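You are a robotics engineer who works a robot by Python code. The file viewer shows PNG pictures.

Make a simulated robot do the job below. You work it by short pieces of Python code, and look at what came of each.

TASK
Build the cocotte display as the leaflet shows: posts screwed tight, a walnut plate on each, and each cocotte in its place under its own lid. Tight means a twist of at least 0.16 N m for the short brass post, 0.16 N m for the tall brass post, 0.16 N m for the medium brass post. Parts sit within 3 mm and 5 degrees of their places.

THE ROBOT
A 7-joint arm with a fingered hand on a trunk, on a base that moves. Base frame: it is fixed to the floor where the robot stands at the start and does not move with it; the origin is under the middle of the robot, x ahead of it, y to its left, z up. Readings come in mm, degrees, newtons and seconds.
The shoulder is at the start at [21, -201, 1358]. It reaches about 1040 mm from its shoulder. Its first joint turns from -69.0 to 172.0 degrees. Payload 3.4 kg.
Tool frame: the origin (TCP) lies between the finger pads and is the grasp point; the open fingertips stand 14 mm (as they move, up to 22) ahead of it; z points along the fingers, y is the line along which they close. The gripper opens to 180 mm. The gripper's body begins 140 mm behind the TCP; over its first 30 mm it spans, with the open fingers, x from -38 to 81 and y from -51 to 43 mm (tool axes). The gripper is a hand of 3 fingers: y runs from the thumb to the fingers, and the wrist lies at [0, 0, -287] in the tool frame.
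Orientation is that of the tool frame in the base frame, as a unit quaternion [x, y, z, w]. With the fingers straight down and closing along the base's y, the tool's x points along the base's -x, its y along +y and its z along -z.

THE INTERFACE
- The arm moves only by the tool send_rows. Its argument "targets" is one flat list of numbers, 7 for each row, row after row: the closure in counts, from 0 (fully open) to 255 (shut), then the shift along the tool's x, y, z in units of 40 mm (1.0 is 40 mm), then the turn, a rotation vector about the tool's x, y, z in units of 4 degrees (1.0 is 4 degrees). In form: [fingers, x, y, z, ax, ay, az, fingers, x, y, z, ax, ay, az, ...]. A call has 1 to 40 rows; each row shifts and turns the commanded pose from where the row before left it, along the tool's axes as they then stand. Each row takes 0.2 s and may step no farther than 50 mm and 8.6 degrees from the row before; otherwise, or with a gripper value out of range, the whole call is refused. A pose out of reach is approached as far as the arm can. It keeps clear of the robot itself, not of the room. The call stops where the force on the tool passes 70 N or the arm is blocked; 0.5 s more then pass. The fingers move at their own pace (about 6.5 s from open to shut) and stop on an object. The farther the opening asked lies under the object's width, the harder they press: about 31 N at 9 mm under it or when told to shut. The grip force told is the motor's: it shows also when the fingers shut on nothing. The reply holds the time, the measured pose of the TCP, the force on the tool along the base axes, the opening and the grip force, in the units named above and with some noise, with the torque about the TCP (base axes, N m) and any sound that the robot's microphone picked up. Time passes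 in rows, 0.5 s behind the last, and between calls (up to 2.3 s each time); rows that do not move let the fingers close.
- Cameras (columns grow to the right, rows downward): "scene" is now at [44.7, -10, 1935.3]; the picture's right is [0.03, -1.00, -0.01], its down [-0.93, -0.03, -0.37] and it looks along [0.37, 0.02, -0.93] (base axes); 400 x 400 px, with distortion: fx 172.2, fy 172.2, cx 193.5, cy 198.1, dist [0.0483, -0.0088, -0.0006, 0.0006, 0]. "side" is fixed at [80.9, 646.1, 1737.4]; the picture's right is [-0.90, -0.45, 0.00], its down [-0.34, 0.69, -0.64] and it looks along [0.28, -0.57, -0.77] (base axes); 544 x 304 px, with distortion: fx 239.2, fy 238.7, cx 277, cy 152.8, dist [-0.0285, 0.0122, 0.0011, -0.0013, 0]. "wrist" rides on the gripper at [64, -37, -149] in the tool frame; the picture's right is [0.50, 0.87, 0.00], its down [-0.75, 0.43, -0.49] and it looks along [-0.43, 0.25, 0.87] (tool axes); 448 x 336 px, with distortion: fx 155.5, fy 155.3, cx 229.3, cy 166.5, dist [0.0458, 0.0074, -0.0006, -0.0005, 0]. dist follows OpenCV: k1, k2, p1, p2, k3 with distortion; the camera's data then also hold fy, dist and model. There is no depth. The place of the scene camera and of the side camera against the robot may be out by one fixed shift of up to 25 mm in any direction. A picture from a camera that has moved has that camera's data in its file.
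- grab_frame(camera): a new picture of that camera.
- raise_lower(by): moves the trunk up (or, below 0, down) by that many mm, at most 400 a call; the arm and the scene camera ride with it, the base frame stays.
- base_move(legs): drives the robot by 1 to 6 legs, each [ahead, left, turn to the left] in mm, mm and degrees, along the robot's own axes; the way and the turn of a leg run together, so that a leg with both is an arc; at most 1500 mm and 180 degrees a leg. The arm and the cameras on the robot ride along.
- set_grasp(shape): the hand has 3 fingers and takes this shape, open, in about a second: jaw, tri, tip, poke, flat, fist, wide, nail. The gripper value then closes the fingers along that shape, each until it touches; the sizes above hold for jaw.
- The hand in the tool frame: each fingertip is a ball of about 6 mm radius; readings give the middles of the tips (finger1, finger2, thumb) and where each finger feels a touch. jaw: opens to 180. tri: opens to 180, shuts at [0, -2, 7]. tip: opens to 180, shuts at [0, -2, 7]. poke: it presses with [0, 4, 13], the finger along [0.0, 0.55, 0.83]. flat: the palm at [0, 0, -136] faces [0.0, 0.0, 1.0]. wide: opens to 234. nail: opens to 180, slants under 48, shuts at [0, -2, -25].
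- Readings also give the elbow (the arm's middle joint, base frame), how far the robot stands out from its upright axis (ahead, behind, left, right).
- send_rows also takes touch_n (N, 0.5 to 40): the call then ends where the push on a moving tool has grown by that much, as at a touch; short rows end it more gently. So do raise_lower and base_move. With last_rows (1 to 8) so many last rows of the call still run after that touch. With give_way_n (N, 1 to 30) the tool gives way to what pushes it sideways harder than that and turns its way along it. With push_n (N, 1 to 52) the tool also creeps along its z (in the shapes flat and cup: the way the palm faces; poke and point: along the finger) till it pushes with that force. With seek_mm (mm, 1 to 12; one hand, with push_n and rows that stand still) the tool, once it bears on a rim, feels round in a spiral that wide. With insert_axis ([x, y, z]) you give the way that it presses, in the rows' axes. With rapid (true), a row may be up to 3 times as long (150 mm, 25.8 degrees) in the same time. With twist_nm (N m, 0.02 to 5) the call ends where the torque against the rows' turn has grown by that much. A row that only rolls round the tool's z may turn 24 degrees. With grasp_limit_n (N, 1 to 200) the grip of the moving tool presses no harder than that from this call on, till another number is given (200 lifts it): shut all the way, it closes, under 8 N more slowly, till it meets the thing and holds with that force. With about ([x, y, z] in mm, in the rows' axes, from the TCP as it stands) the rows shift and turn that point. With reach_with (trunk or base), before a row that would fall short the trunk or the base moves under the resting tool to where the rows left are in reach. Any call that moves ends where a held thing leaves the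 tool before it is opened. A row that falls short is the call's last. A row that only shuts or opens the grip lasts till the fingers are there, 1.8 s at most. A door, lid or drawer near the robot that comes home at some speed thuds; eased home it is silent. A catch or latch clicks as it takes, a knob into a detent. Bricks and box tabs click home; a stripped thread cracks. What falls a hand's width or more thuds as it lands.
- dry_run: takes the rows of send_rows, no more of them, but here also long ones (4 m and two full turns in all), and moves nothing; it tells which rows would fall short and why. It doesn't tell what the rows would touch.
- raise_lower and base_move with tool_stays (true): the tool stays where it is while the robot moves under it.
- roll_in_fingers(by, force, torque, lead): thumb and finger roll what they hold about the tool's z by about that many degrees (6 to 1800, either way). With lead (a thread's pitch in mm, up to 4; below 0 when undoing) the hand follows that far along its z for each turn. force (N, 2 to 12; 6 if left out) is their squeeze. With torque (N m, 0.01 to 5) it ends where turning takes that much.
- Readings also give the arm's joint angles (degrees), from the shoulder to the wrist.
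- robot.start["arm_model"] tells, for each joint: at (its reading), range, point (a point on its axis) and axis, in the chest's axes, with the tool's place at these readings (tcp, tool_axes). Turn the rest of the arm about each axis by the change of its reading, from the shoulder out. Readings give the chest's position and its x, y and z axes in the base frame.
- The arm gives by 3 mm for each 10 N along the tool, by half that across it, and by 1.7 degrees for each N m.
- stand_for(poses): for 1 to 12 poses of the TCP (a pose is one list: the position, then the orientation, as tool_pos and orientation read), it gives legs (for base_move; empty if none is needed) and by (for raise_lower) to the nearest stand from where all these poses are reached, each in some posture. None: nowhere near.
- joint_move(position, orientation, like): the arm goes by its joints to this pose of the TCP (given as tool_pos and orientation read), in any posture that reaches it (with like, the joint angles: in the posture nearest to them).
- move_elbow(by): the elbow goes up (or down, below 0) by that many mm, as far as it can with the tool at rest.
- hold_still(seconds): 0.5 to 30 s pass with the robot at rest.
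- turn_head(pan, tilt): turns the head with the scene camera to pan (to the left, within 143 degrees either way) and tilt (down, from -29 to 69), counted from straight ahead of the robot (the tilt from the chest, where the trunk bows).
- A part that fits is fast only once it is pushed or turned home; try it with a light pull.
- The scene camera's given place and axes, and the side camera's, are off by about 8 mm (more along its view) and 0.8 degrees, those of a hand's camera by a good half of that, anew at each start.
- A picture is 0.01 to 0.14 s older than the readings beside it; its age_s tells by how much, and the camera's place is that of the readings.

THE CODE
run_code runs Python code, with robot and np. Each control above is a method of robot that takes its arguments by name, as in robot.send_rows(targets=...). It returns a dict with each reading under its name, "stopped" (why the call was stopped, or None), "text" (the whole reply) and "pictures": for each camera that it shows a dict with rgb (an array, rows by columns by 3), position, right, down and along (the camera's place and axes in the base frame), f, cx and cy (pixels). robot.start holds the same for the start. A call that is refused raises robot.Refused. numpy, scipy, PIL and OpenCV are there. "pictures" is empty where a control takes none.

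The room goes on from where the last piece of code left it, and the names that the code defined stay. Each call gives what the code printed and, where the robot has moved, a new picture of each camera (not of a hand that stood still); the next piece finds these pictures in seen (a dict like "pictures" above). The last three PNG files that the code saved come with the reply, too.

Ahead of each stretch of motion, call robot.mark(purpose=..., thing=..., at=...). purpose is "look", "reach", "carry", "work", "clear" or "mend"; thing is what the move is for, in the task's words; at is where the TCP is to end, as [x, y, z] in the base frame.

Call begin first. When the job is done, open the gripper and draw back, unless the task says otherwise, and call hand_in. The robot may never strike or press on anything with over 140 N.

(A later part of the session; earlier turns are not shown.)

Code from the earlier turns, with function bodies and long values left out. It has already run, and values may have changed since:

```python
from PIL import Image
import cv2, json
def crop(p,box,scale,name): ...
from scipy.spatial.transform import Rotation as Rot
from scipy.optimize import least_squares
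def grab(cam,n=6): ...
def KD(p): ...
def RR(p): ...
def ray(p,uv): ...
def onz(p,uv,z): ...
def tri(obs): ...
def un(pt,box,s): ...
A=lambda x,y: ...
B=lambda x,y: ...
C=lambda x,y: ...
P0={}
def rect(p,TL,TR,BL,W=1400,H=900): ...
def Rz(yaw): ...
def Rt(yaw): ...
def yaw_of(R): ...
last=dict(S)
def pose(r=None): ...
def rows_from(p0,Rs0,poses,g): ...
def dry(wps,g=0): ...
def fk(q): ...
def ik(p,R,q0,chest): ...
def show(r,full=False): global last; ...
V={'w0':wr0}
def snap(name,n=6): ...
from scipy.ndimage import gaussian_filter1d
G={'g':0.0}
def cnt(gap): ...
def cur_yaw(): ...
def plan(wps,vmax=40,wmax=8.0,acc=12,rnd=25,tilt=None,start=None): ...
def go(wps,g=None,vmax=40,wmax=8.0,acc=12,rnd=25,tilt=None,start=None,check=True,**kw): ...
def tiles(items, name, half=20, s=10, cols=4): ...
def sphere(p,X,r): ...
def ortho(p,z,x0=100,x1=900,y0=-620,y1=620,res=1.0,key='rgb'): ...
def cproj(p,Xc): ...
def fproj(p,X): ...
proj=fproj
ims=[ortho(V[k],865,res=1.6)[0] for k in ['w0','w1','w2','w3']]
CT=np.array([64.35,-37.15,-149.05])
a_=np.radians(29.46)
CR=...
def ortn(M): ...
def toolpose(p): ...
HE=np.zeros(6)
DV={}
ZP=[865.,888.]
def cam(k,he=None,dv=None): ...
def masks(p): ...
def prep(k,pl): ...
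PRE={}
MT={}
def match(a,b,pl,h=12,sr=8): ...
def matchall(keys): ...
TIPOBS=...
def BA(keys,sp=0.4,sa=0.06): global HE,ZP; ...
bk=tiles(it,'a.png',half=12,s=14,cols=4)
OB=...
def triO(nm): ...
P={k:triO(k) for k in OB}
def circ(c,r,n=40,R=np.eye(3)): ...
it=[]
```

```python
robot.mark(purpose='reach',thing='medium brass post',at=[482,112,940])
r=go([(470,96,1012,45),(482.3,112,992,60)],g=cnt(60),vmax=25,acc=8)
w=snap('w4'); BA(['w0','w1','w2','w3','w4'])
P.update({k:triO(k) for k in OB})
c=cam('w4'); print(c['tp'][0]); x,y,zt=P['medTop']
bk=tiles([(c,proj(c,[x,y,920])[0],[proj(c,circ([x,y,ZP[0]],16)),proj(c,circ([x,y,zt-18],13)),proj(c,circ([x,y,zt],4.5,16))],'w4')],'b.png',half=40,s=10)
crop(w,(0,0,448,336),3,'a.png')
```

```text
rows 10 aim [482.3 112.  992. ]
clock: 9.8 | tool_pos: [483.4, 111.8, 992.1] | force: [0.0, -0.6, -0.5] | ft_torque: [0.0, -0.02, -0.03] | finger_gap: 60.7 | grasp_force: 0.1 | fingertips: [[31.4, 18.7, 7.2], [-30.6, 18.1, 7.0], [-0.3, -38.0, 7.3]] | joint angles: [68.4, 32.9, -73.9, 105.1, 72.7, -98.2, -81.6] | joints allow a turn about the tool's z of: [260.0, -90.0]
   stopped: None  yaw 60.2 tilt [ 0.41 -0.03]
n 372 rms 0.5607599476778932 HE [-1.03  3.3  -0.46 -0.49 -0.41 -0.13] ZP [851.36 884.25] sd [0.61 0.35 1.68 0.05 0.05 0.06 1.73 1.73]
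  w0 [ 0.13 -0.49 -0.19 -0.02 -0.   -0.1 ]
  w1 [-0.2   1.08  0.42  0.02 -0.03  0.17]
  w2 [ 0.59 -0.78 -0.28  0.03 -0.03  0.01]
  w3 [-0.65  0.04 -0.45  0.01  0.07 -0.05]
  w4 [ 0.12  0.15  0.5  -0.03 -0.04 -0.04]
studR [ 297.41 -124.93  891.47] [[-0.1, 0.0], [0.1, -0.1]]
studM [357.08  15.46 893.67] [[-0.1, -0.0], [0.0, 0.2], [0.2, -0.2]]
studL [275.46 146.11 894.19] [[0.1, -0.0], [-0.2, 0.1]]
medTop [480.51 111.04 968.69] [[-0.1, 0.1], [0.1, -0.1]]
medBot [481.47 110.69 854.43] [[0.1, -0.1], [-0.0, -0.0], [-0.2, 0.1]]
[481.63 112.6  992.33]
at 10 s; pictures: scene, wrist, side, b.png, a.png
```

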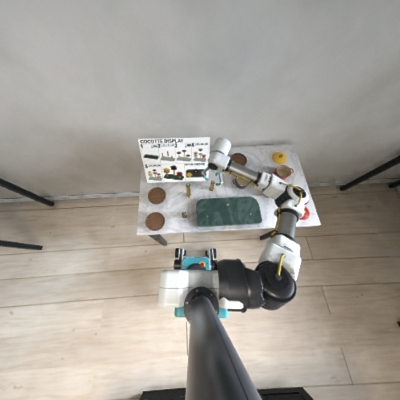

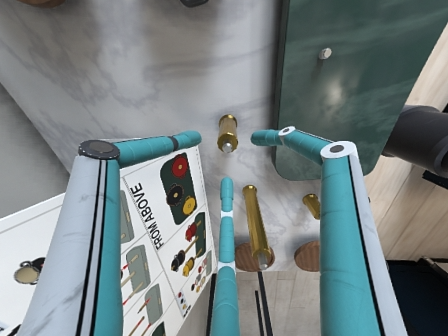

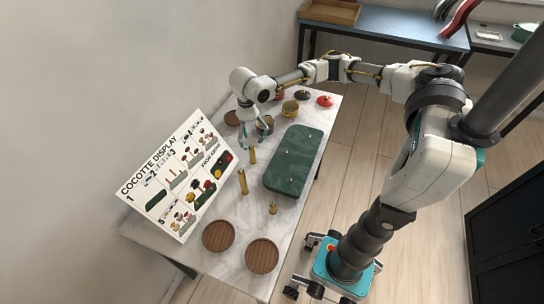

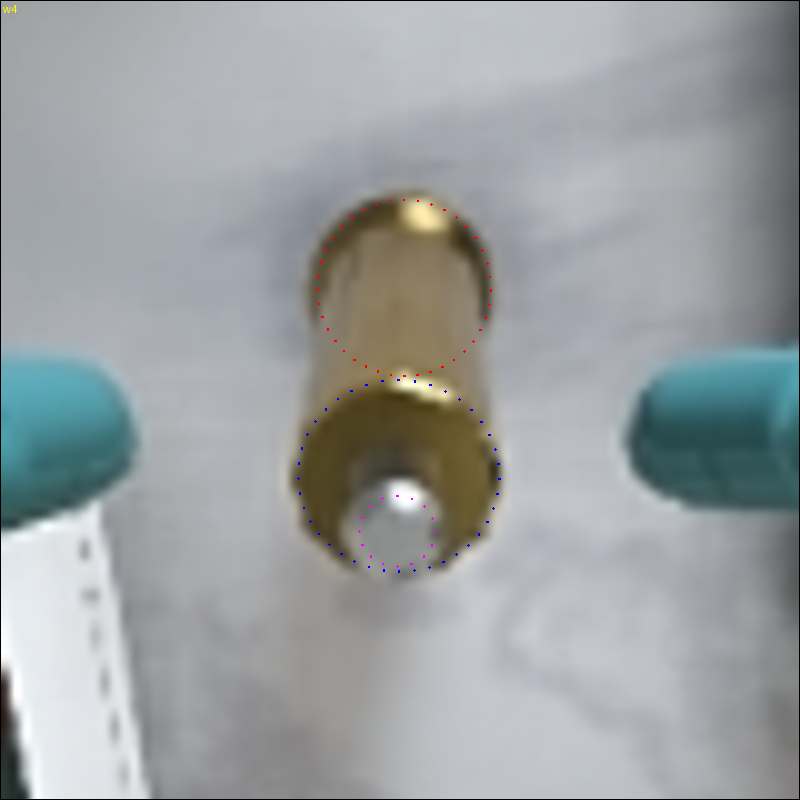

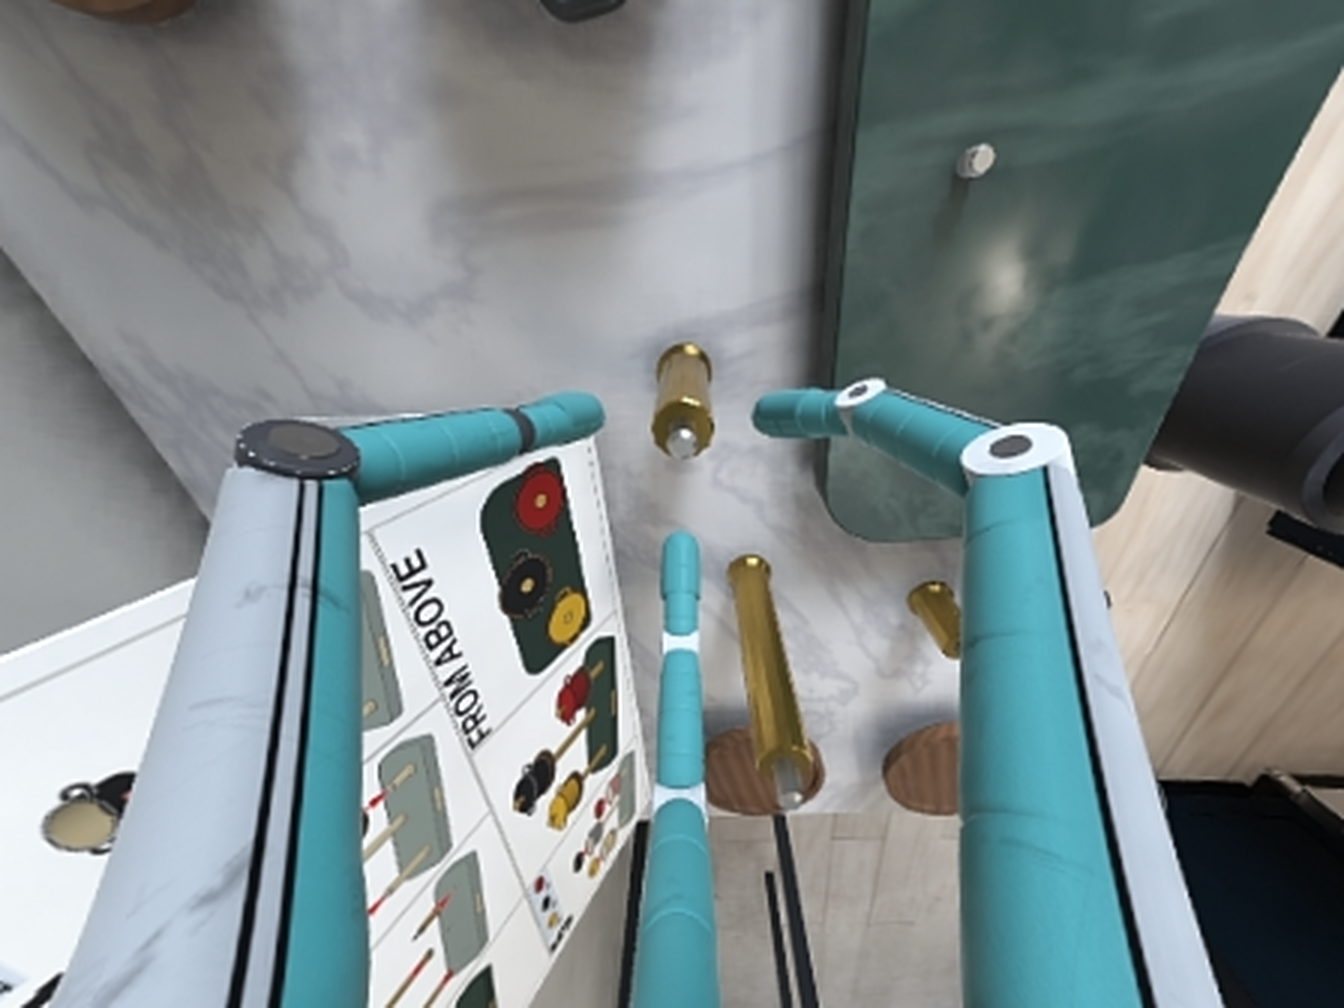

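```python
def here():
    p=robot.grab_frame(camera='wrist')['pictures']['wrist']; t,R=toolpose(p); t2,R2=pose()
    return .75*t+.25*t2,ortn(.75*R+.25*R2)
def hold(g,n=3,**kw):
    G['g']=g; return show(robot.send_rows(targets=[g,0,0,0,0,0,0]*n,**kw))
OB['studM'].append(('w4',un((981,158),(0,0),3))); P['studM']=triO('studM')
r=go([(480.8,110.9,942,60)],g=cnt(44),vmax=18,acc=7,start=here())
print(here()[0])
r=hold(255,8,grasp_limit_n=25)
w=snap('g1'); crop(w,(124,70,324,220),6,'a.png'); print(here()[0])
```

```text
studM [356.8   14.51 894.98] [[-0.1, 0.1], [-0.0, 0.2], [-0.1, -0.7], [-0.2, 0.8]]
rows 5 aim [480.8 110.9 942. ]
clock: 11.2 | tool_pos: [482.0, 110.0, 942.3] | force: [0.3, -0.6, -0.1] | ft_torque: [-0.02, 0.02, 0.01] | finger_gap: 44.8 | grasp_force: 0.0 | fingertips: [[23.7, 13.5, 7.1], [-24.4, 14.1, 6.8], [0.1, -28.0, 6.8]] | joint angles: [65.3, 32.7, -76.9, 102.7, 69.2, -93.6, -82.9] | joints allow a turn about the tool's z of: [270.0, -90.0]
   stopped: None  yaw 60.1 tilt [0.1  0.06]
[481.46 110.82 942.67]
clock: 14.0 | tool_pos: [482.0, 110.1, 941.8] | force: [-0.6, -0.4, 0.4] | mean force: [0.03, 0.12, -0.13] | ft_torque: [0.02, 0.03, -0.01] | finger_gap: 26.1 | grasp_force: 17.7 | fingertips: [[14.1, 8.5, 5.7], [-14.2, 8.3, 7.4], [0.8, -16.2, 6.0]] | touch: [[10.7, 6.5, 6.2], [-11.8, 7.7, 7.8], [0.0, -13.4, 6.0]] | joint angles: [65.2, 32.7, -76.9, 102.7, 69.2, -93.6, -82.9] | joints allow a turn about the tool's z of: [270.0, -90.0]
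   stopped: None  yaw 60.1 tilt [0.1  0.06]
[481.48 110.93 942.21]
at 14 s; pictures: scene, wrist, side, a.png
```

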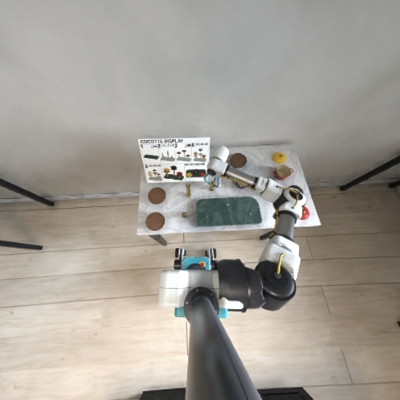

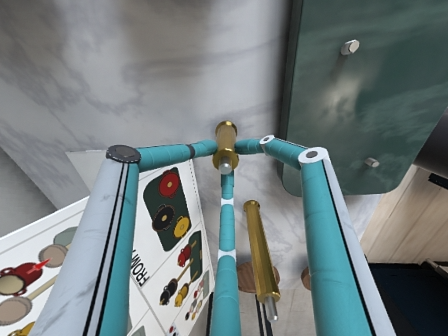

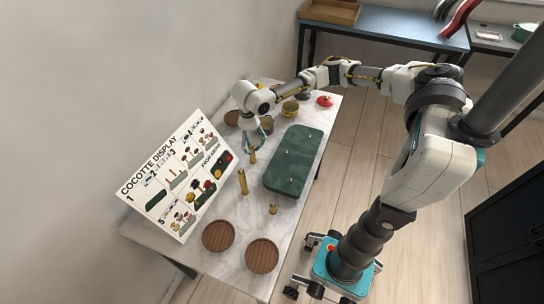

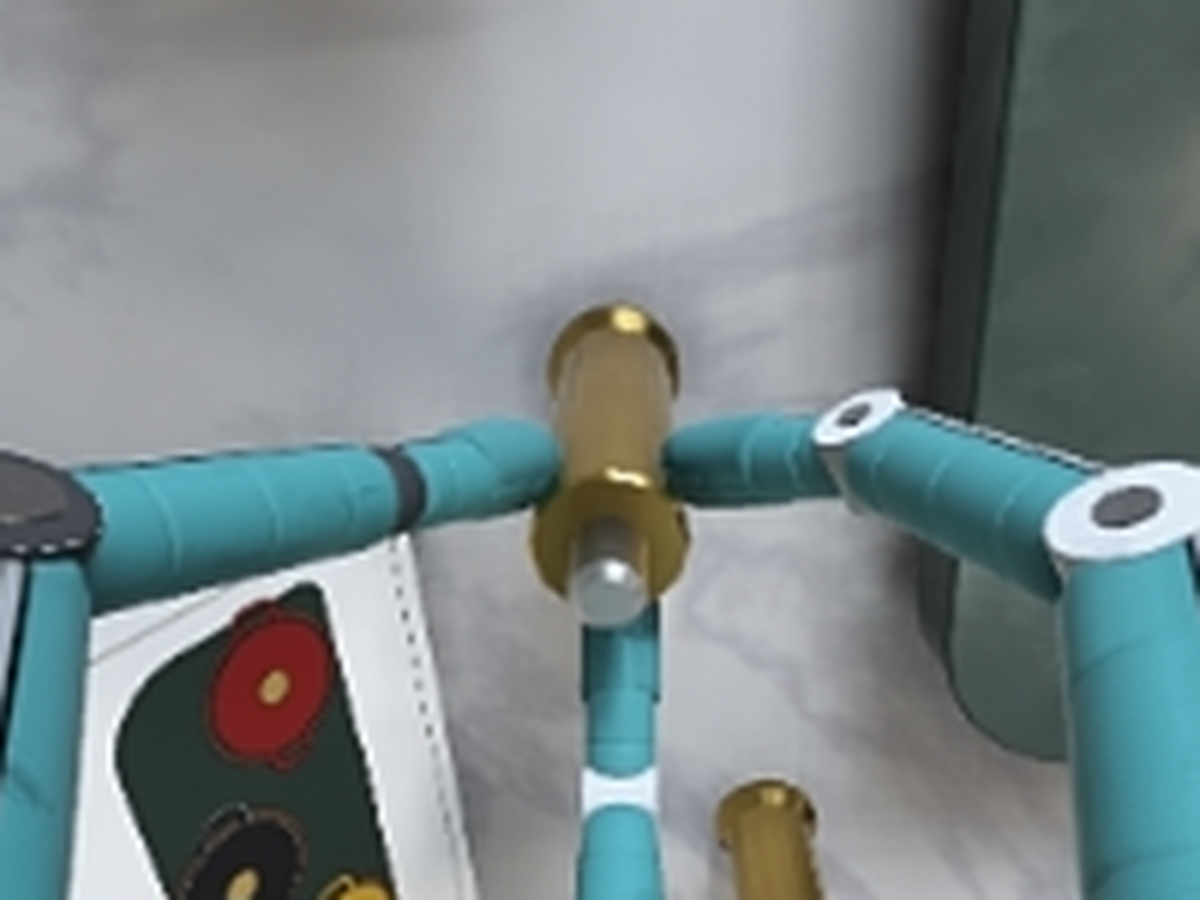

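```python
KS=['w0','w1','w2','w3','w4','g1']; BA(KS)
def studuv(k,X):
    c=cam(k); u=proj(c,[X[0],X[1],ZP[1]+5])[0]; x0,y0=int(round(u[0]))-12,int(round(u[1]))-12
    a=c['f32'][y0:y0+25,x0:x0+25]; bg=np.median(a.reshape(-1,3),0)
    s=cv2.resize(a[...,0]-a[...,1]*bg[0]/bg[1],None,fx=8,fy=8,interpolation=cv2.INTER_CUBIC)
    hull=cv2.convexHull(((proj(c,np.r_[circ([X[0],X[1],ZP[1]],5.5),circ([X[0],X[1],ZP[1]+10],5.5)])-[x0,y0]+.5)*8).astype(np.float32))
    M=np.zeros((200,200),np.float32); cv2.fillConvexPoly(M,np.round(hull-.5).astype(np.int32),1)
    s=np.clip(s/np.percentile(s[M>0],35),0,1); cc=cv2.matchTemplate(s.astype(np.float32),M[24:-24,24:-24],cv2.TM_CCOEFF_NORMED)
    j,i=np.unravel_index(cc.argmax(),cc.shape); d=(np.array([i,j])-24)/8
    return u+d,d
SV={'studR':['w1','w2'],'studM':['w1','w2','w3','w4','g1'],'studL':['w0','w3','g1']}
def studs(names):
    it=[]
    for nm in names:
        OB[nm]=[(k,studuv(k,P[nm])[0]) for k in SV[nm]]; X=triO(nm)
        s=least_squares(lambda x:np.concatenate([proj(cam(k),[*x,ZP[1]+5])[0]-uv for k,uv in OB[nm]]),X[:2]); X=P[nm]=np.r_[s.x,ZP[1]+5]; print('  fixed z',X,s.fun)
        for k in SV[nm]:
            c=cam(k); it.append((c,proj(c,X)[0],[proj(c,circ([X[0],X[1],ZP[1]],5.5,20)),proj(c,circ([X[0],X[1],ZP[1]+10],5.5,20))],k+nm))
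    tiles(it,'a.png',half=12,s=12,cols=5)
studs(SV)
```

```text
n 500 rms 0.5854329269023169 HE [-1.5   3.67  0.1  -0.49 -0.4  -0.12] ZP [850.67 883.61] sd [0.54 0.31 1.64 0.04 0.04 0.06 1.69 1.69]
  w0 [ 0.14 -0.53 -0.15 -0.01 -0.02 -0.1 ]
  w1 [-0.21  1.14  0.45  0.03 -0.04  0.17]
  w2 [ 0.63 -0.74 -0.31  0.04 -0.04  0.02]
  w3 [-0.61  0.07 -0.47  0.02  0.06 -0.03]
  w4 [ 0.58  0.02  0.63 -0.03 -0.03 -0.03]
  g1 [-0.52  0.03 -0.15 -0.06 -0.02 -0.04]
studR [ 297.76 -125.13  888.32] [[-0.0, 0.0], [0.0, -0.0]]
  fixed z [ 297.78 -125.22  888.61] [-0.02  0.05  0.01 -0.02]
studM [356.72  15.07 889.51] [[-0.0, 0.2], [-0.0, -0.2], [0.1, -0.3], [-0.1, 0.2], [-0.3, 0.0]]
  fixed z [356.32  14.91 888.61] [-0.07 -0.05 -0.1  -0.58  0.11 -0.61 -0.1   0.13 -0.43 -0.  ]
studL [276.04 145.21 889.  ] [[0.3, 0.2], [0.2, -0.6], [-0.9, -0.2]]
  fixed z [275.68 145.26 888.61] [ 0.26  0.07  0.31 -0.81 -0.89 -0.28]
at 14 s; pictures: a.png
```

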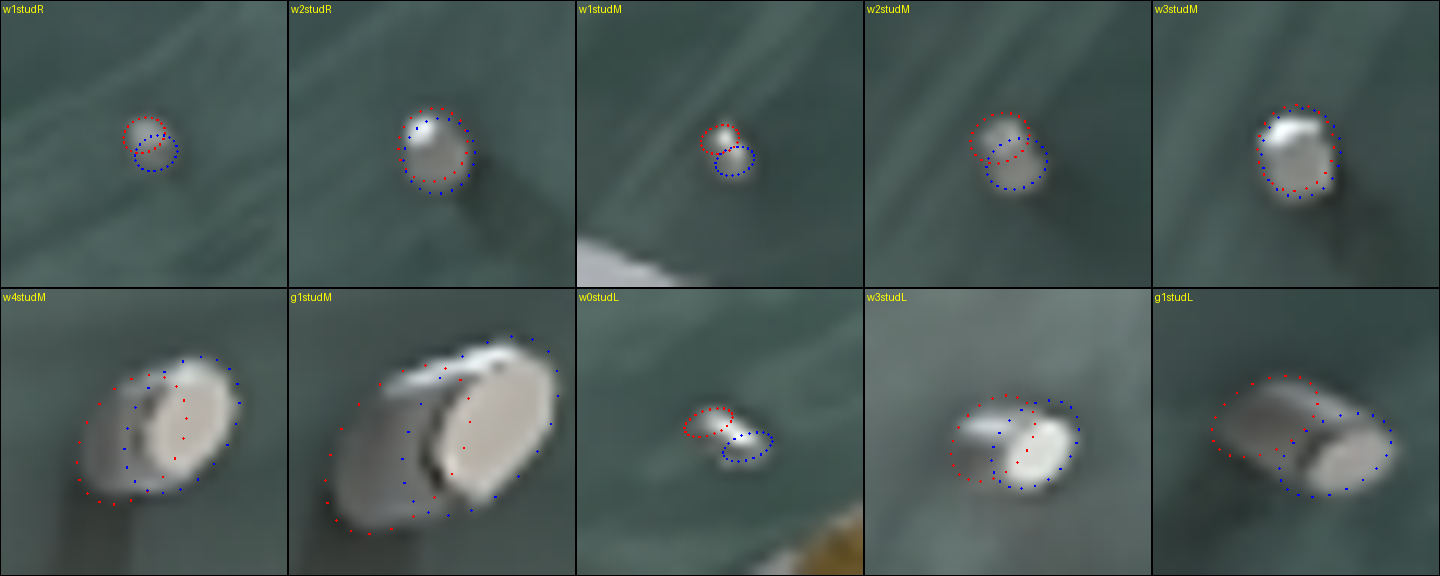

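```python
robot.mark(purpose='carry',thing='medium brass post',at=[275.8,145.4,980])
r=go([(481,111,985,62),(450,116,1015,76),(300,141,1015,148),(275.8,145.4,997,160)],vmax=30,acc=9,start=here())
w=snap('h1'); crop(w,(124,70,324,220),6,'a.png'); print(here()[0])
def toolcam(k):
    q=dict(V[k]); M=Rot.from_rotvec(np.radians(HE[3:])).as_matrix()@CR
    q.update(position=CT+HE[:3],right=M[0],down=M[1],along=M[2]); return q
it=[]
for k in['g1','h1']:
    c=toolcam(k); it.append((c,proj(c,[0,0,15])[0],[proj(c,circ([0,0,91],17)),proj(c,circ([0,0,-9],14)),proj(c,circ([0,0,-26],5,20))],k))
tiles(it,'b.png',half=32,s=11)
```

```text
rows 17 aim [275.8 145.4 997. ]
clock: 17.9 | tool_pos: [275.5, 144.9, 998.3] | force: [-0.5, -0.9, -1.1] | ft_torque: [-0.01, 0.0, 0.02] | finger_gap: 25.8 | grasp_force: 25.1 | fingertips: [[13.1, 8.1, 6.4], [-13.8, 7.7, 5.7], [0.8, -16.2, 6.0]] | touch: [[10.6, 6.0, 5.8], [-11.6, 7.5, 6.1], [0.3, -13.9, 6.0]] | joint angles: [68.2, 39.6, -82.8, 141.1, 73.7, -98.6, -150.5] | joints allow a turn about the tool's z of: [320.0, -20.0]
   stopped: None  yaw 160.0 tilt [-0.09  0.13]
[275.18 145.32 999.26]
at 18 s; pictures: scene, wrist, side, a.png, b.png
```

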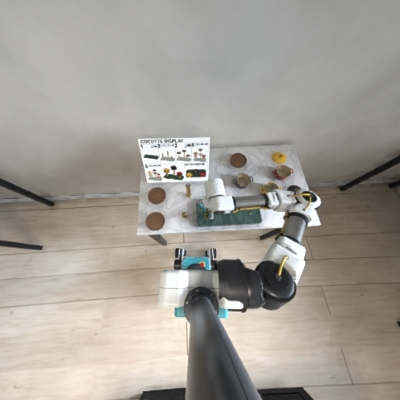

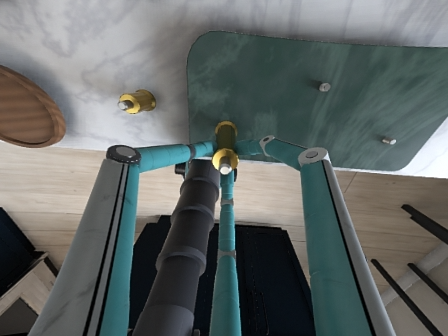

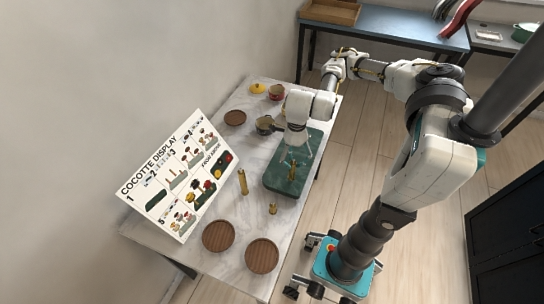

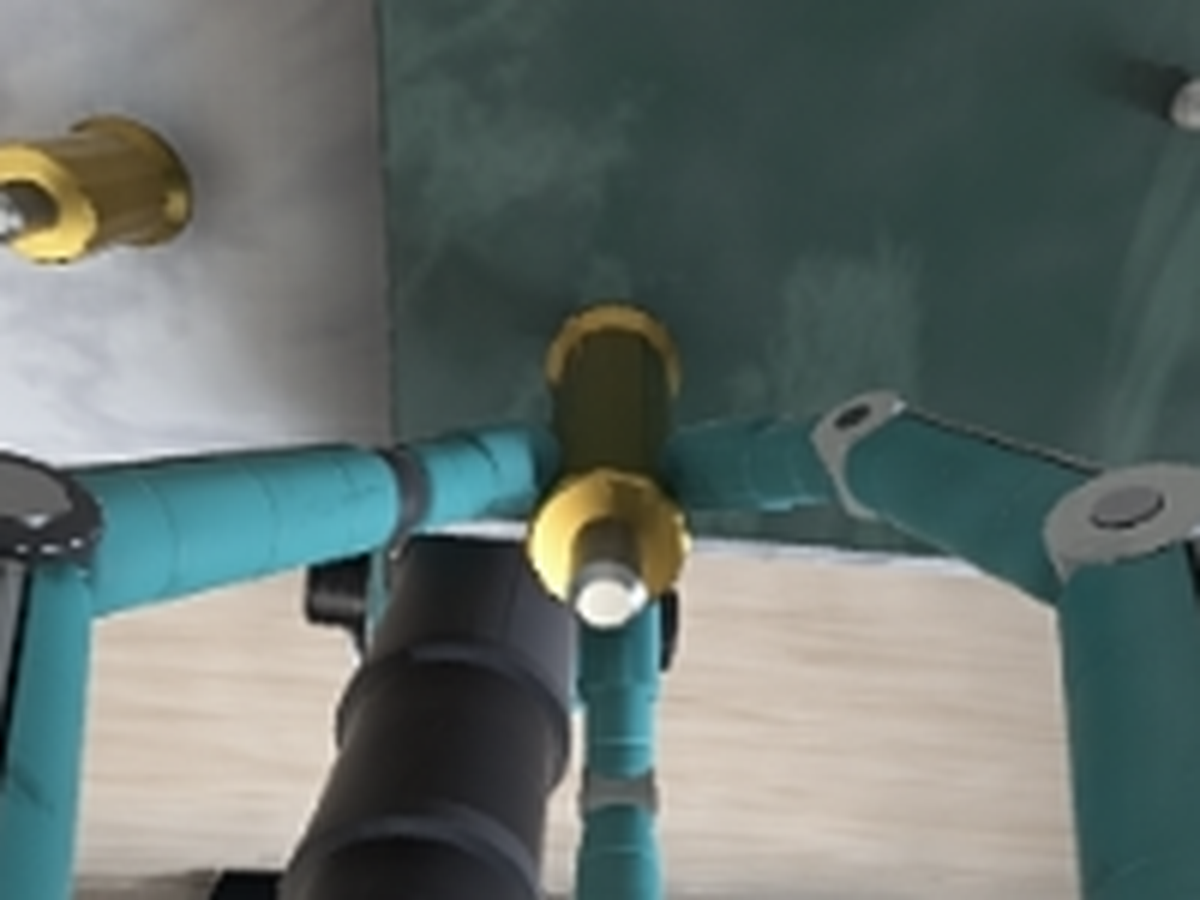

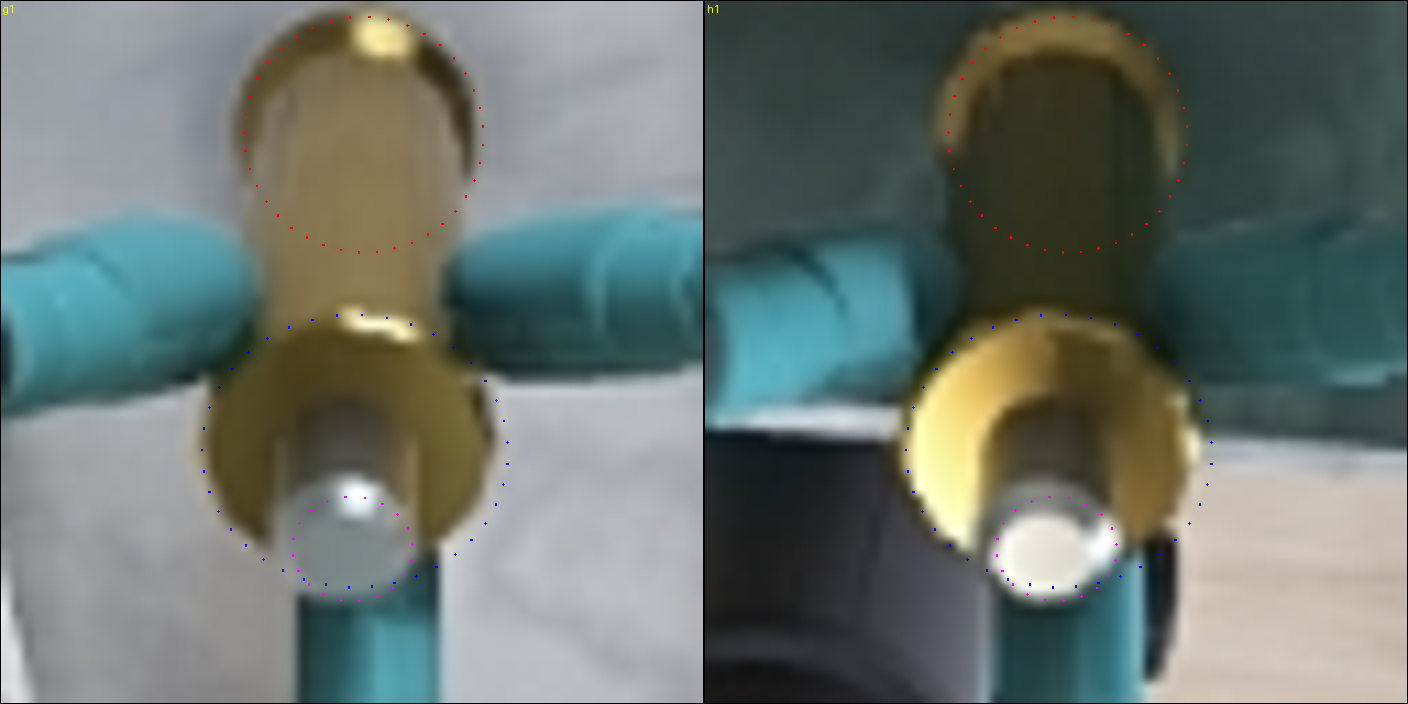

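```python
KS.append('h1'); BA(KS)
SV['studM'].append('h1'); SV['studR'].append('h1'); studs(SV)
def edgefit(c,ctr,r,angs,free_r=True,w=2.0,iters=3,R=np.eye(3),chan=None,ret=False):
    # fit a circle (fixed height) to colour edges; angs in degrees
    x=np.array([ctr[0],ctr[1],r],float); z=ctr[2]; t=np.radians(angs); U=np.c_[np.cos(t),np.sin(t),0*t]@R.T
    img=cv2.resize(c['f32'].astype(np.float32),None,fx=4,fy=4,interpolation=cv2.INTER_CUBIC)
    for it_ in range(iters):
        pt=lambda x,U=U:proj(c,np.array([x[0],x[1],z])+x[2]*U)
        u=pt(x); tg=pt(x,np.c_[np.cos(t+.01),np.sin(t+.01),0*t]@R.T)-u; n=np.c_[tg[:,1],-tg[:,0]]; n/=np.linalg.norm(n,axis=1)[:,None]
        n*=np.sign(((pt(x+[0,0,1])-u)*n).sum(1))[:,None]
        ww=w if it_==0 else max(1.2,w/2); s=np.linspace(-ww,ww,int(ww*16)+1); m=((u[:,None]+s[None,:,None]*n[:,None]+.5)*4-.5).astype(np.float32)
        pr=cv2.remap(img,m[...,0],m[...,1],cv2.INTER_LINEAR); gd=gaussian_filter1d(pr,2,axis=1,order=1,mode='nearest')
        g=np.linalg.norm(gd,axis=2) if chan is None else gd@np.array(chan,float)
        e=u+s[g.argmax(1)][:,None]*n; wt=np.sqrt(np.clip(g.max(1)/np.median(g.max(1)),0,1))
        f=lambda y:np.r_[((pt(y)-e)*n).sum(1)*wt,(y[2]-r)*(0.02 if free_r else 100)]
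        sol=least_squares(f,x,loss='soft_l1',f_scale=.25); x=sol.x
    return np.array([x[0],x[1],z]),x[2],float(np.median(abs(sol.fun))),e
it=[]
for k in['g1','h1']:
    c=toolcam(k); a=edgefit(c,[0,0,89],17.3,np.arange(-120,61,6)); b=edgefit(c,[0,0,-9],13.6,np.r_[np.arange(-175,-95,5),np.arange(35,115,5)]); print(k,a[:3],b[:3])
    it.append((c,proj(c,[0,0,15])[0],[proj(c,circ(a[0],a[1])),proj(c,circ(b[0],b[1])),a[3],b[3]],k))
tiles(it,'b.png',half=34,s=10)
t,R=cam('h1')['tp']; print(t,t+R@a[0])
```

```text
n 572 rms 0.5755495116039709 HE [-2.01  3.82  0.74 -0.48 -0.41 -0.1 ] ZP [849.95 883.1 ] sd [0.34 0.24 1.57 0.04 0.04 0.06 1.61 1.6 ]
  w0 [ 0.19 -0.51 -0.19 -0.01 -0.01 -0.1 ]
  w1 [-0.18  1.15  0.47  0.02 -0.03  0.17]
  w2 [ 0.52 -0.65 -0.3   0.04 -0.03  0.03]
  w3 [-0.83  0.13 -0.34  0.03  0.07 -0.02]
  w4 [ 0.81 -0.03  0.9  -0.02 -0.03 -0.04]
  g1 [-0.31 -0.02  0.   -0.05 -0.03 -0.04]
  h1 [-0.21 -0.07 -0.56  0.01  0.02 -0.02]
studR [ 297.99 -125.18  888.48] [[0.0, 0.1], [-0.0, -0.2], [-0.1, -0.0]]
  fixed z [ 298.13 -125.27  888.1 ] [-0.09  0.08 -0.13 -0.22 -0.19 -0.2 ]
studM [357.09  15.62 888.79] [[-0.0, 0.2], [-0.0, -0.2], [0.2, -0.3], [-0.3, 0.3], [-0.7, 0.2], [0.2, 0.3]]
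  fixed z [356.8   15.33 888.1 ] [-0.13  0.01 -0.12 -0.51  0.15 -0.58 -0.25  0.06 -0.69 -0.04  0.01  0.58]
studL [276.26 145.69 888.33] [[0.4, 0.2], [0.2, -0.5], [-0.9, -0.3]]
  fixed z [275.94 145.7  888.1 ] [ 0.38  0.1   0.28 -0.7  -0.84 -0.35]
g1 (array([-0.07, -1.46, 89.  ]), np.float64(16.91959868527009), 0.06628064310506615) (array([ 0.38, -1.  , -9.  ]), np.float64(13.274860100791932), 0.09183480171049968)
h1 (array([-0.26, -1.46, 89.  ]), np.float64(17.1027175099506), 0.08772868114638271) (array([-0.42, -0.83, -9.  ]), np.float64(12.942501760074817), 0.16022654038297282)
[274.87 145.39 999.02] [275.03 147.07 910.02]
at 18 s; pictures: a.png, b.png
```

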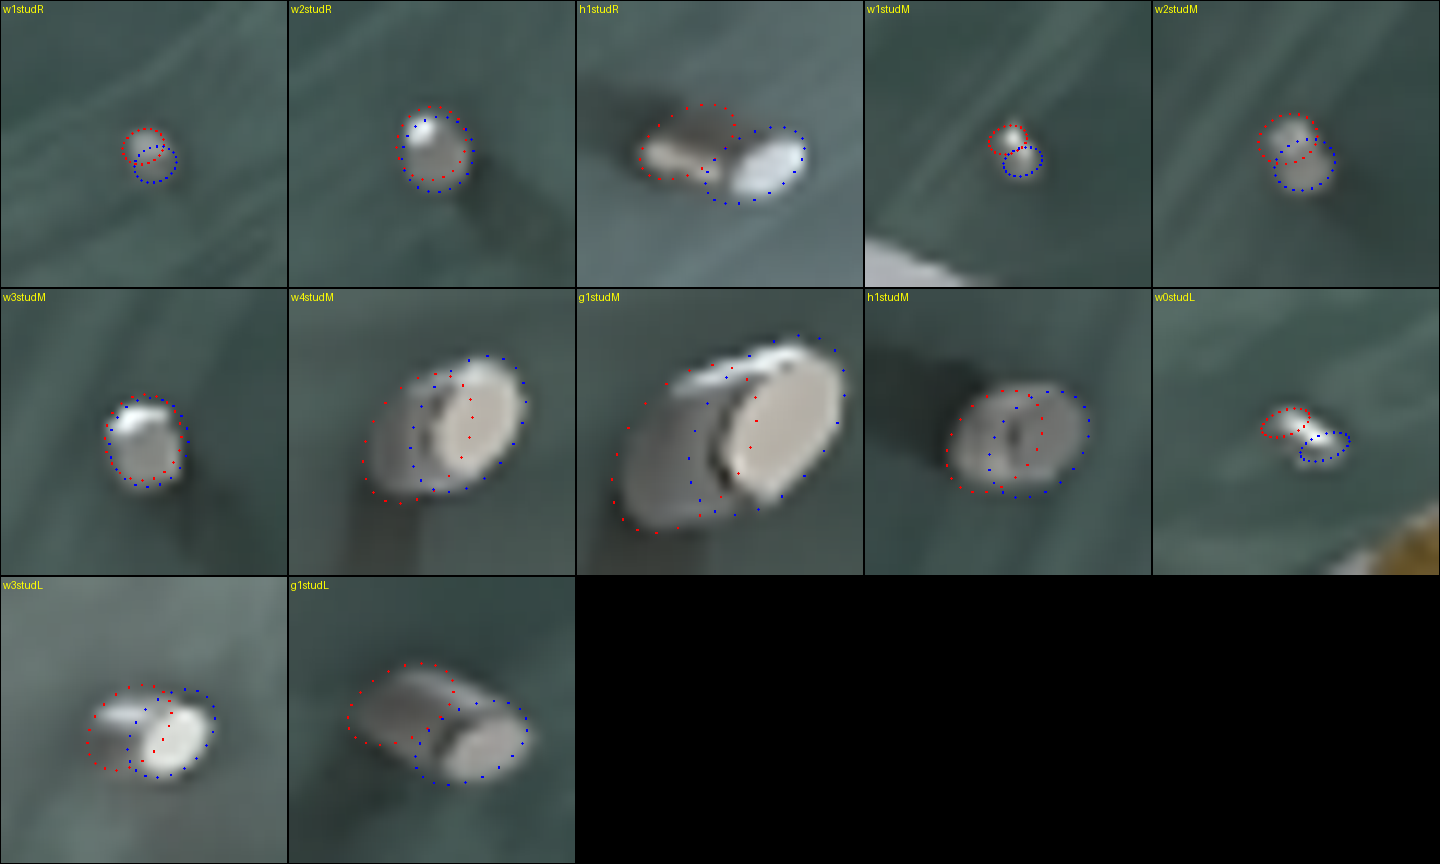

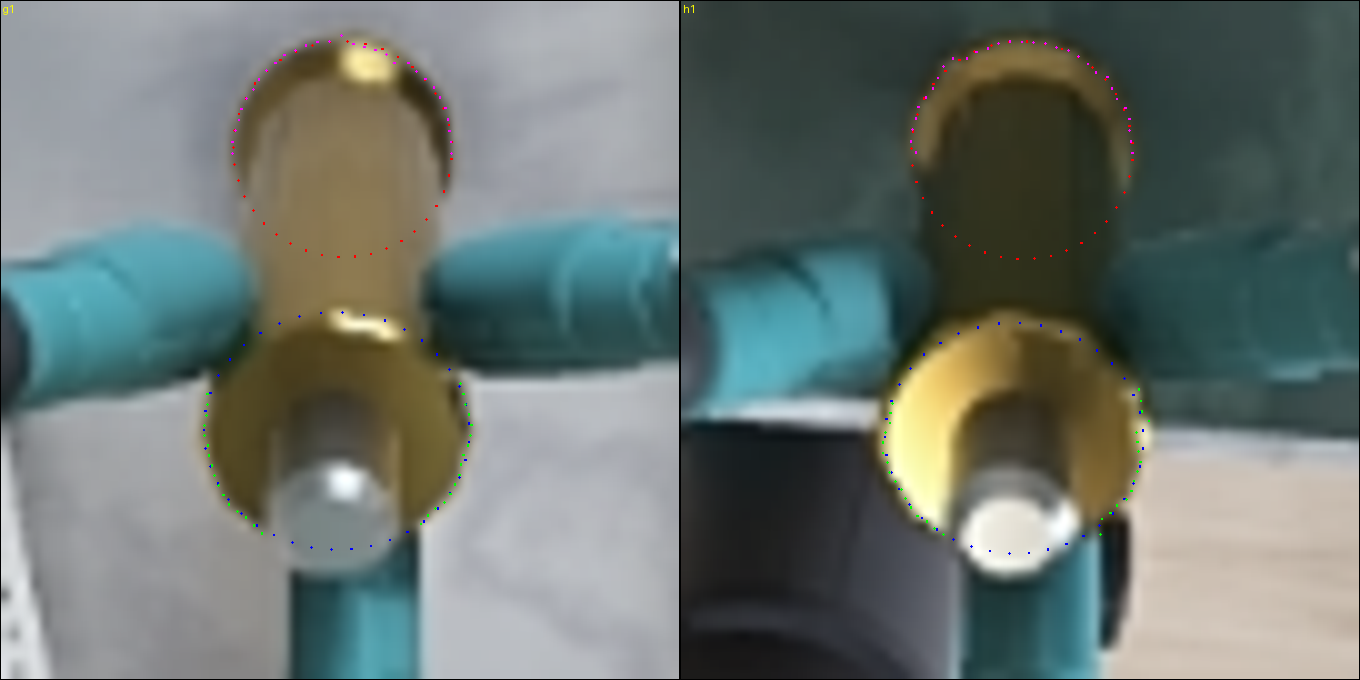

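```python
r=go([(276.2,144.3,990,160),(276.2,144.3,973,160)],vmax=2.5,acc=2,rnd=3,start=cam('h1')['tp'],touch_n=3)
print(here()[0])
w=snap('t1'); crop(w,(164,90,284,190),8,'a.png')
```

```text
rows 12 aim [276.2 144.3 973. ]
clock: 20.2 | tool_pos: [278.6, 142.7, 981.0] | force: [2.5, 0.5, -1.9] | ft_torque: [0.0, 0.0, -0.01] | finger_gap: 26.2 | grasp_force: 24.9 | fingertips: [[13.9, 7.0, 6.5], [-13.8, 7.7, 5.7], [0.0, -17.7, 6.4]] | touch: [[10.5, 5.6, 6.5], [-10.6, 6.9, 6.0], [0.1, -15.3, 5.6]] | joint angles: [66.8, 39.6, -84.6, 140.0, 70.9, -97.9, -151.3] | joints allow a turn about the tool's z of: [330.0, -20.0] | stopped in row 9: the force on the tool changed by as much as was asked; the commanded pose now lies on the row's line, as far along as the tool got
   stopped: stopped in row 9: the force on the tool changed by as much as was asked; the commanded pose now lies on the row's line, as far along as the tool got  yaw 159.7 tilt [ 0.05 -0.36]
[277.64 142.85 980.49]
at 20 s; pictures: scene, wrist, side, a.png
```

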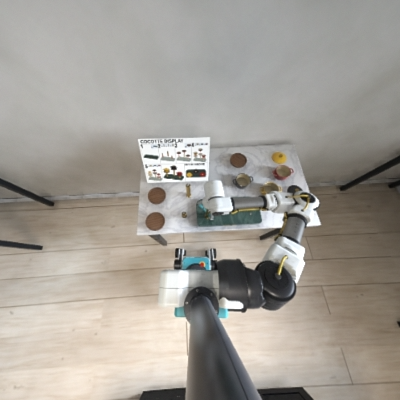

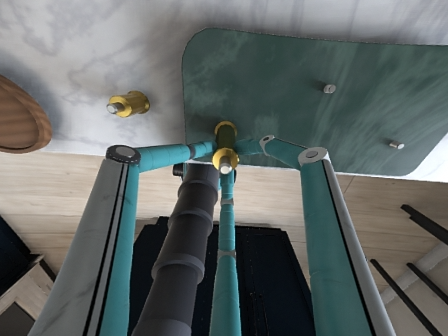

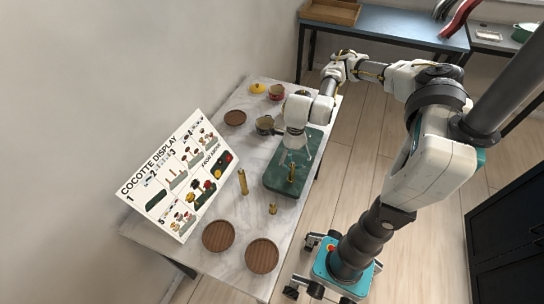

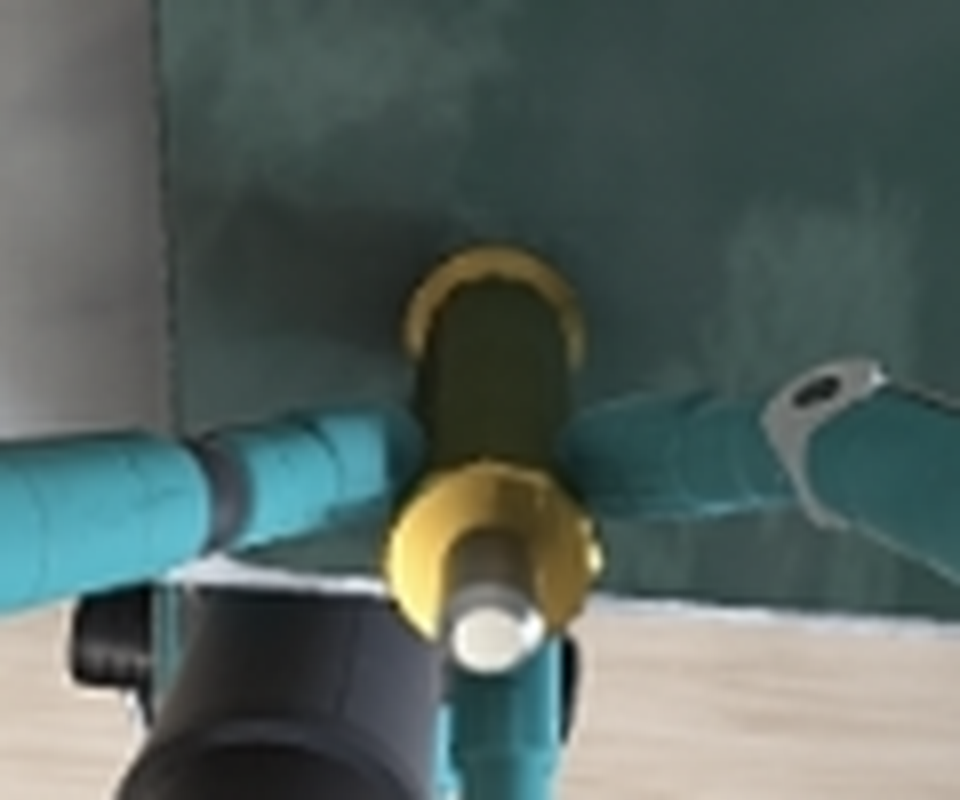

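```python
def loc(k,refs=None,verbose=True):
    # refine one view's pose against the calibrated views
    refs=refs or KS; Xs=[];us=[]
    for a in refs:
        if a==k: continue
        for pl in(0,1):
            m=match(a,k,pl)
            if len(m): Xs.append(onz(cam(a),m[:,:2],ZP[pl])); us.append(m[:,2:])
    if not Xs: print('no match'); return cam(k)['tp']
    Xs=np.concatenate(Xs); us=np.concatenate(us)
    def f(x):
        e=(proj(cam(k,None,x),Xs)-us)/.5; e=e/(1+(e**2).sum(1,keepdims=True)/4)**.4
        return np.r_[e.ravel(),x/[.6,.6,.6,.08,.08,.08]]
    s=least_squares(f,np.zeros(6)); DV[k]=s.x
    if verbose: print('loc',k,len(Xs),'rms %.2f'%np.sqrt(np.mean(s.fun**2)),s.x,cam(k)['tp'][0])
    return cam(k)['tp']
def postfit(k,zf,ztop=-9,save='b.png'):
    c=toolcam(k); a=edgefit(c,[0,-.5,zf],17.05,np.arange(-120,61,6),free_r=False); b=edgefit(c,[0,-.5,ztop],13.2,np.r_[np.arange(-175,-95,5),np.arange(35,115,5)])
    t,R=cam(k)['tp']; print('foot tool',a[0],round(a[2],2),'top tool',b[0],round(b[1],1),' world foot',t+R@a[0],'top',t+R@b[0])
    tiles([(c,proj(c,[0,0,15])[0],[proj(c,circ(a[0],a[1])),proj(c,circ(b[0],b[1]))],k)],save,half=38,s=9)
    return t+R@a[0],t+R@b[0]
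loc('t1'); postfit('t1',89)
```

```text
loc t1 129 rms 0.49 [-1.03  1.08  0.61  0.08  0.02  0.01] [276.29 143.98 980.93]
foot tool [-0.48 -1.96 89.  ] 0.07 top tool [ 0.27 -0.9  -9.  ] 13.2  world foot [276.5  145.55 891.92] top [276.85 144.78 989.93]
at 20 s; pictures: b.png
```

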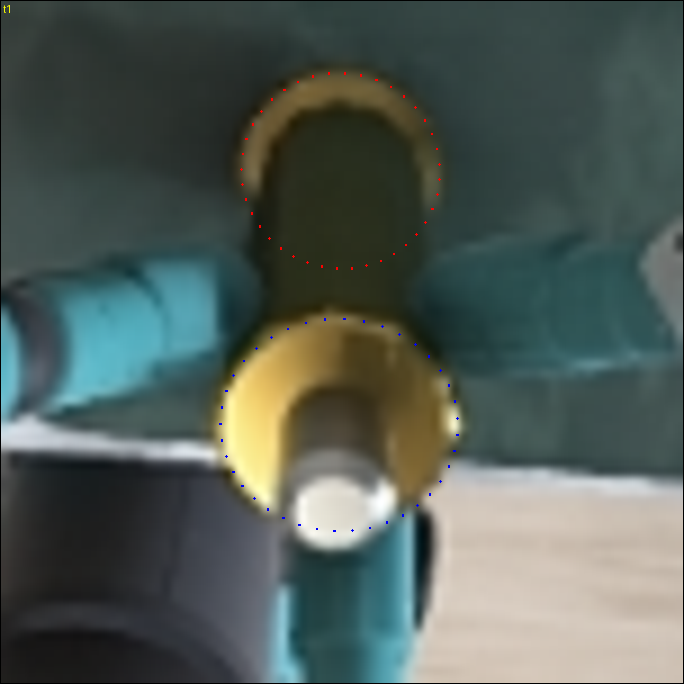

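```python
robot.mark(purpose='work',thing='medium brass post',at=[276,145.5,975])
def turn(steps,**kw):
    rows=[]
    for s in steps: rows+=[G['g'],0,0,0,0,0,s/4]
    return show(robot.send_rows(targets=rows,**kw))
r=turn([0,5,10]+[15]*12+[10,10]+[8]*12,push_n=4,twist_nm=0.12,about=[0,-0.9,0])
print(here()[0])
w=snap('t2'); loc('t2'); postfit('t2',89)
```

```text
clock: 26.7 | tool_pos: [279.3, 144.2, 979.0] | force: [6.4, 0.7, 2.6] | ft_torque: [0.04, -0.05, 0.05] | finger_gap: 26.2 | grasp_force: 24.8 | fingertips: [[13.5, 8.0, 6.2], [-14.7, 8.6, 5.9], [-0.1, -17.2, 6.1]] | touch: [[10.5, 6.3, 6.2], [-11.6, 7.2, 5.4], [-0.1, -14.5, 6.7]] | joint angles: [44.1, 32.8, -62.7, 139.5, 62.0, -116.4, 152.2] | joints allow a turn about the tool's z of: [20.0, -330.0]
   stopped: None  yaw -151.5 tilt [0.11 0.03]
[278.68 143.98 979.86]
loc t2 34 rms 0.58 [-1.02  0.98 -0.57  0.02  0.07  0.06] [277.45 144.89 979.58]
foot tool [-0.53 -1.13 89.  ] 0.07 top tool [-1.73 -1.14 -9.  ] 13.7  world foot [276.59 145.51 890.58] top [275.36 145.08 988.58]
at 27 s; pictures: scene, wrist, side, b.png
```

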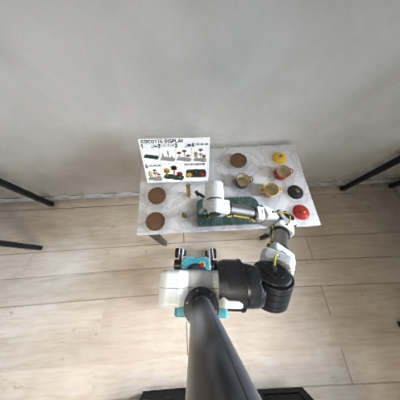

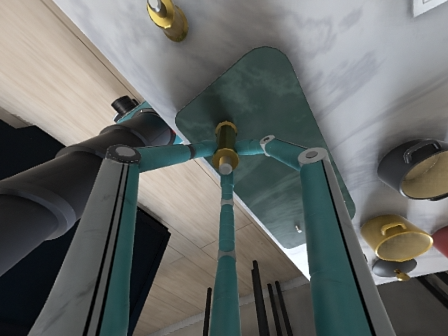

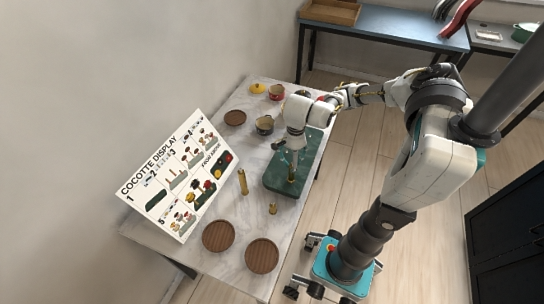

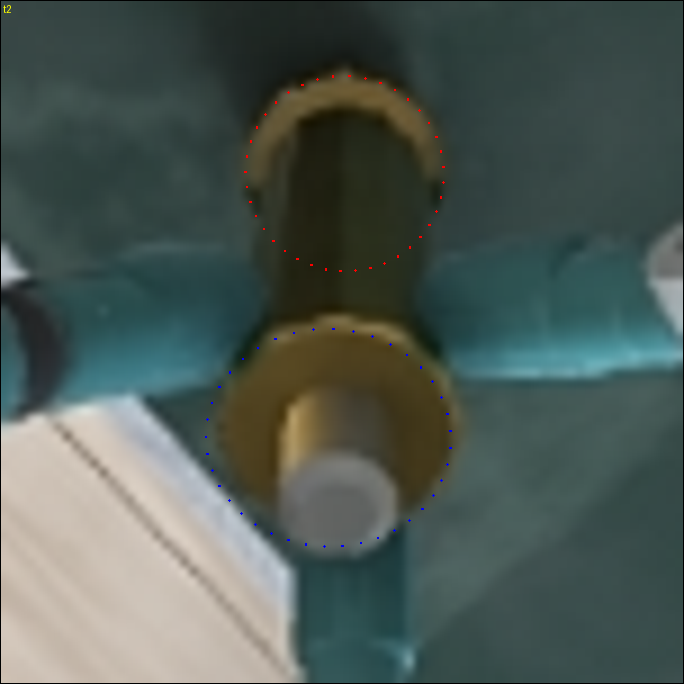

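```python
def rewind(deg,gap=40):
    g=cnt(gap); G['g']=g; n=int(np.ceil((deg-24)/23.5)); st=[12]+[(deg-24)/n]*n+[12]
    rows=[g,0,0,0,0,0,0]
    for s in st: rows+=[g,0,0,0,0,0,-s/4]
    return show(robot.send_rows(targets=rows))
r=rewind(315); print(last['elbow'])
w=snap('t3'); loc('t3'); postfit('t3',89)
```

```text
clock: 32.1 | tool_pos: [278.1, 143.8, 977.1] | force: [-0.2, -0.1, 0.6] | ft_torque: [-0.01, 0.03, 0.02] | finger_gap: 40.5 | grasp_force: 0.2 | fingertips: [[23.0, 13.9, 7.7], [-21.1, 12.4, 7.5], [0.0, -26.3, 7.6]] | joint angles: [83.6, 39.4, -102.2, 140.1, 73.9, -84.0, -151.7] | joints allow a turn about the tool's z of: [330.0, -20.0]
   stopped: None  yaw 164.0 tilt [ 0.21 -0.15]
[252.5, -212.7, 1316.7]
loc t3 117 rms 0.60 [-1.05  1.19 -0.45  0.08  0.04 -0.46] [275.39 145.33 977.72]
foot tool [ 0.37 -0.44 89.  ] 0.07 top tool [ 0.01  0.54 -9.  ] 12.8  world foot [276.14 145.35 888.72] top [275.22 144.84 986.72]
at 32 s; pictures: scene, wrist, side, b.png
```

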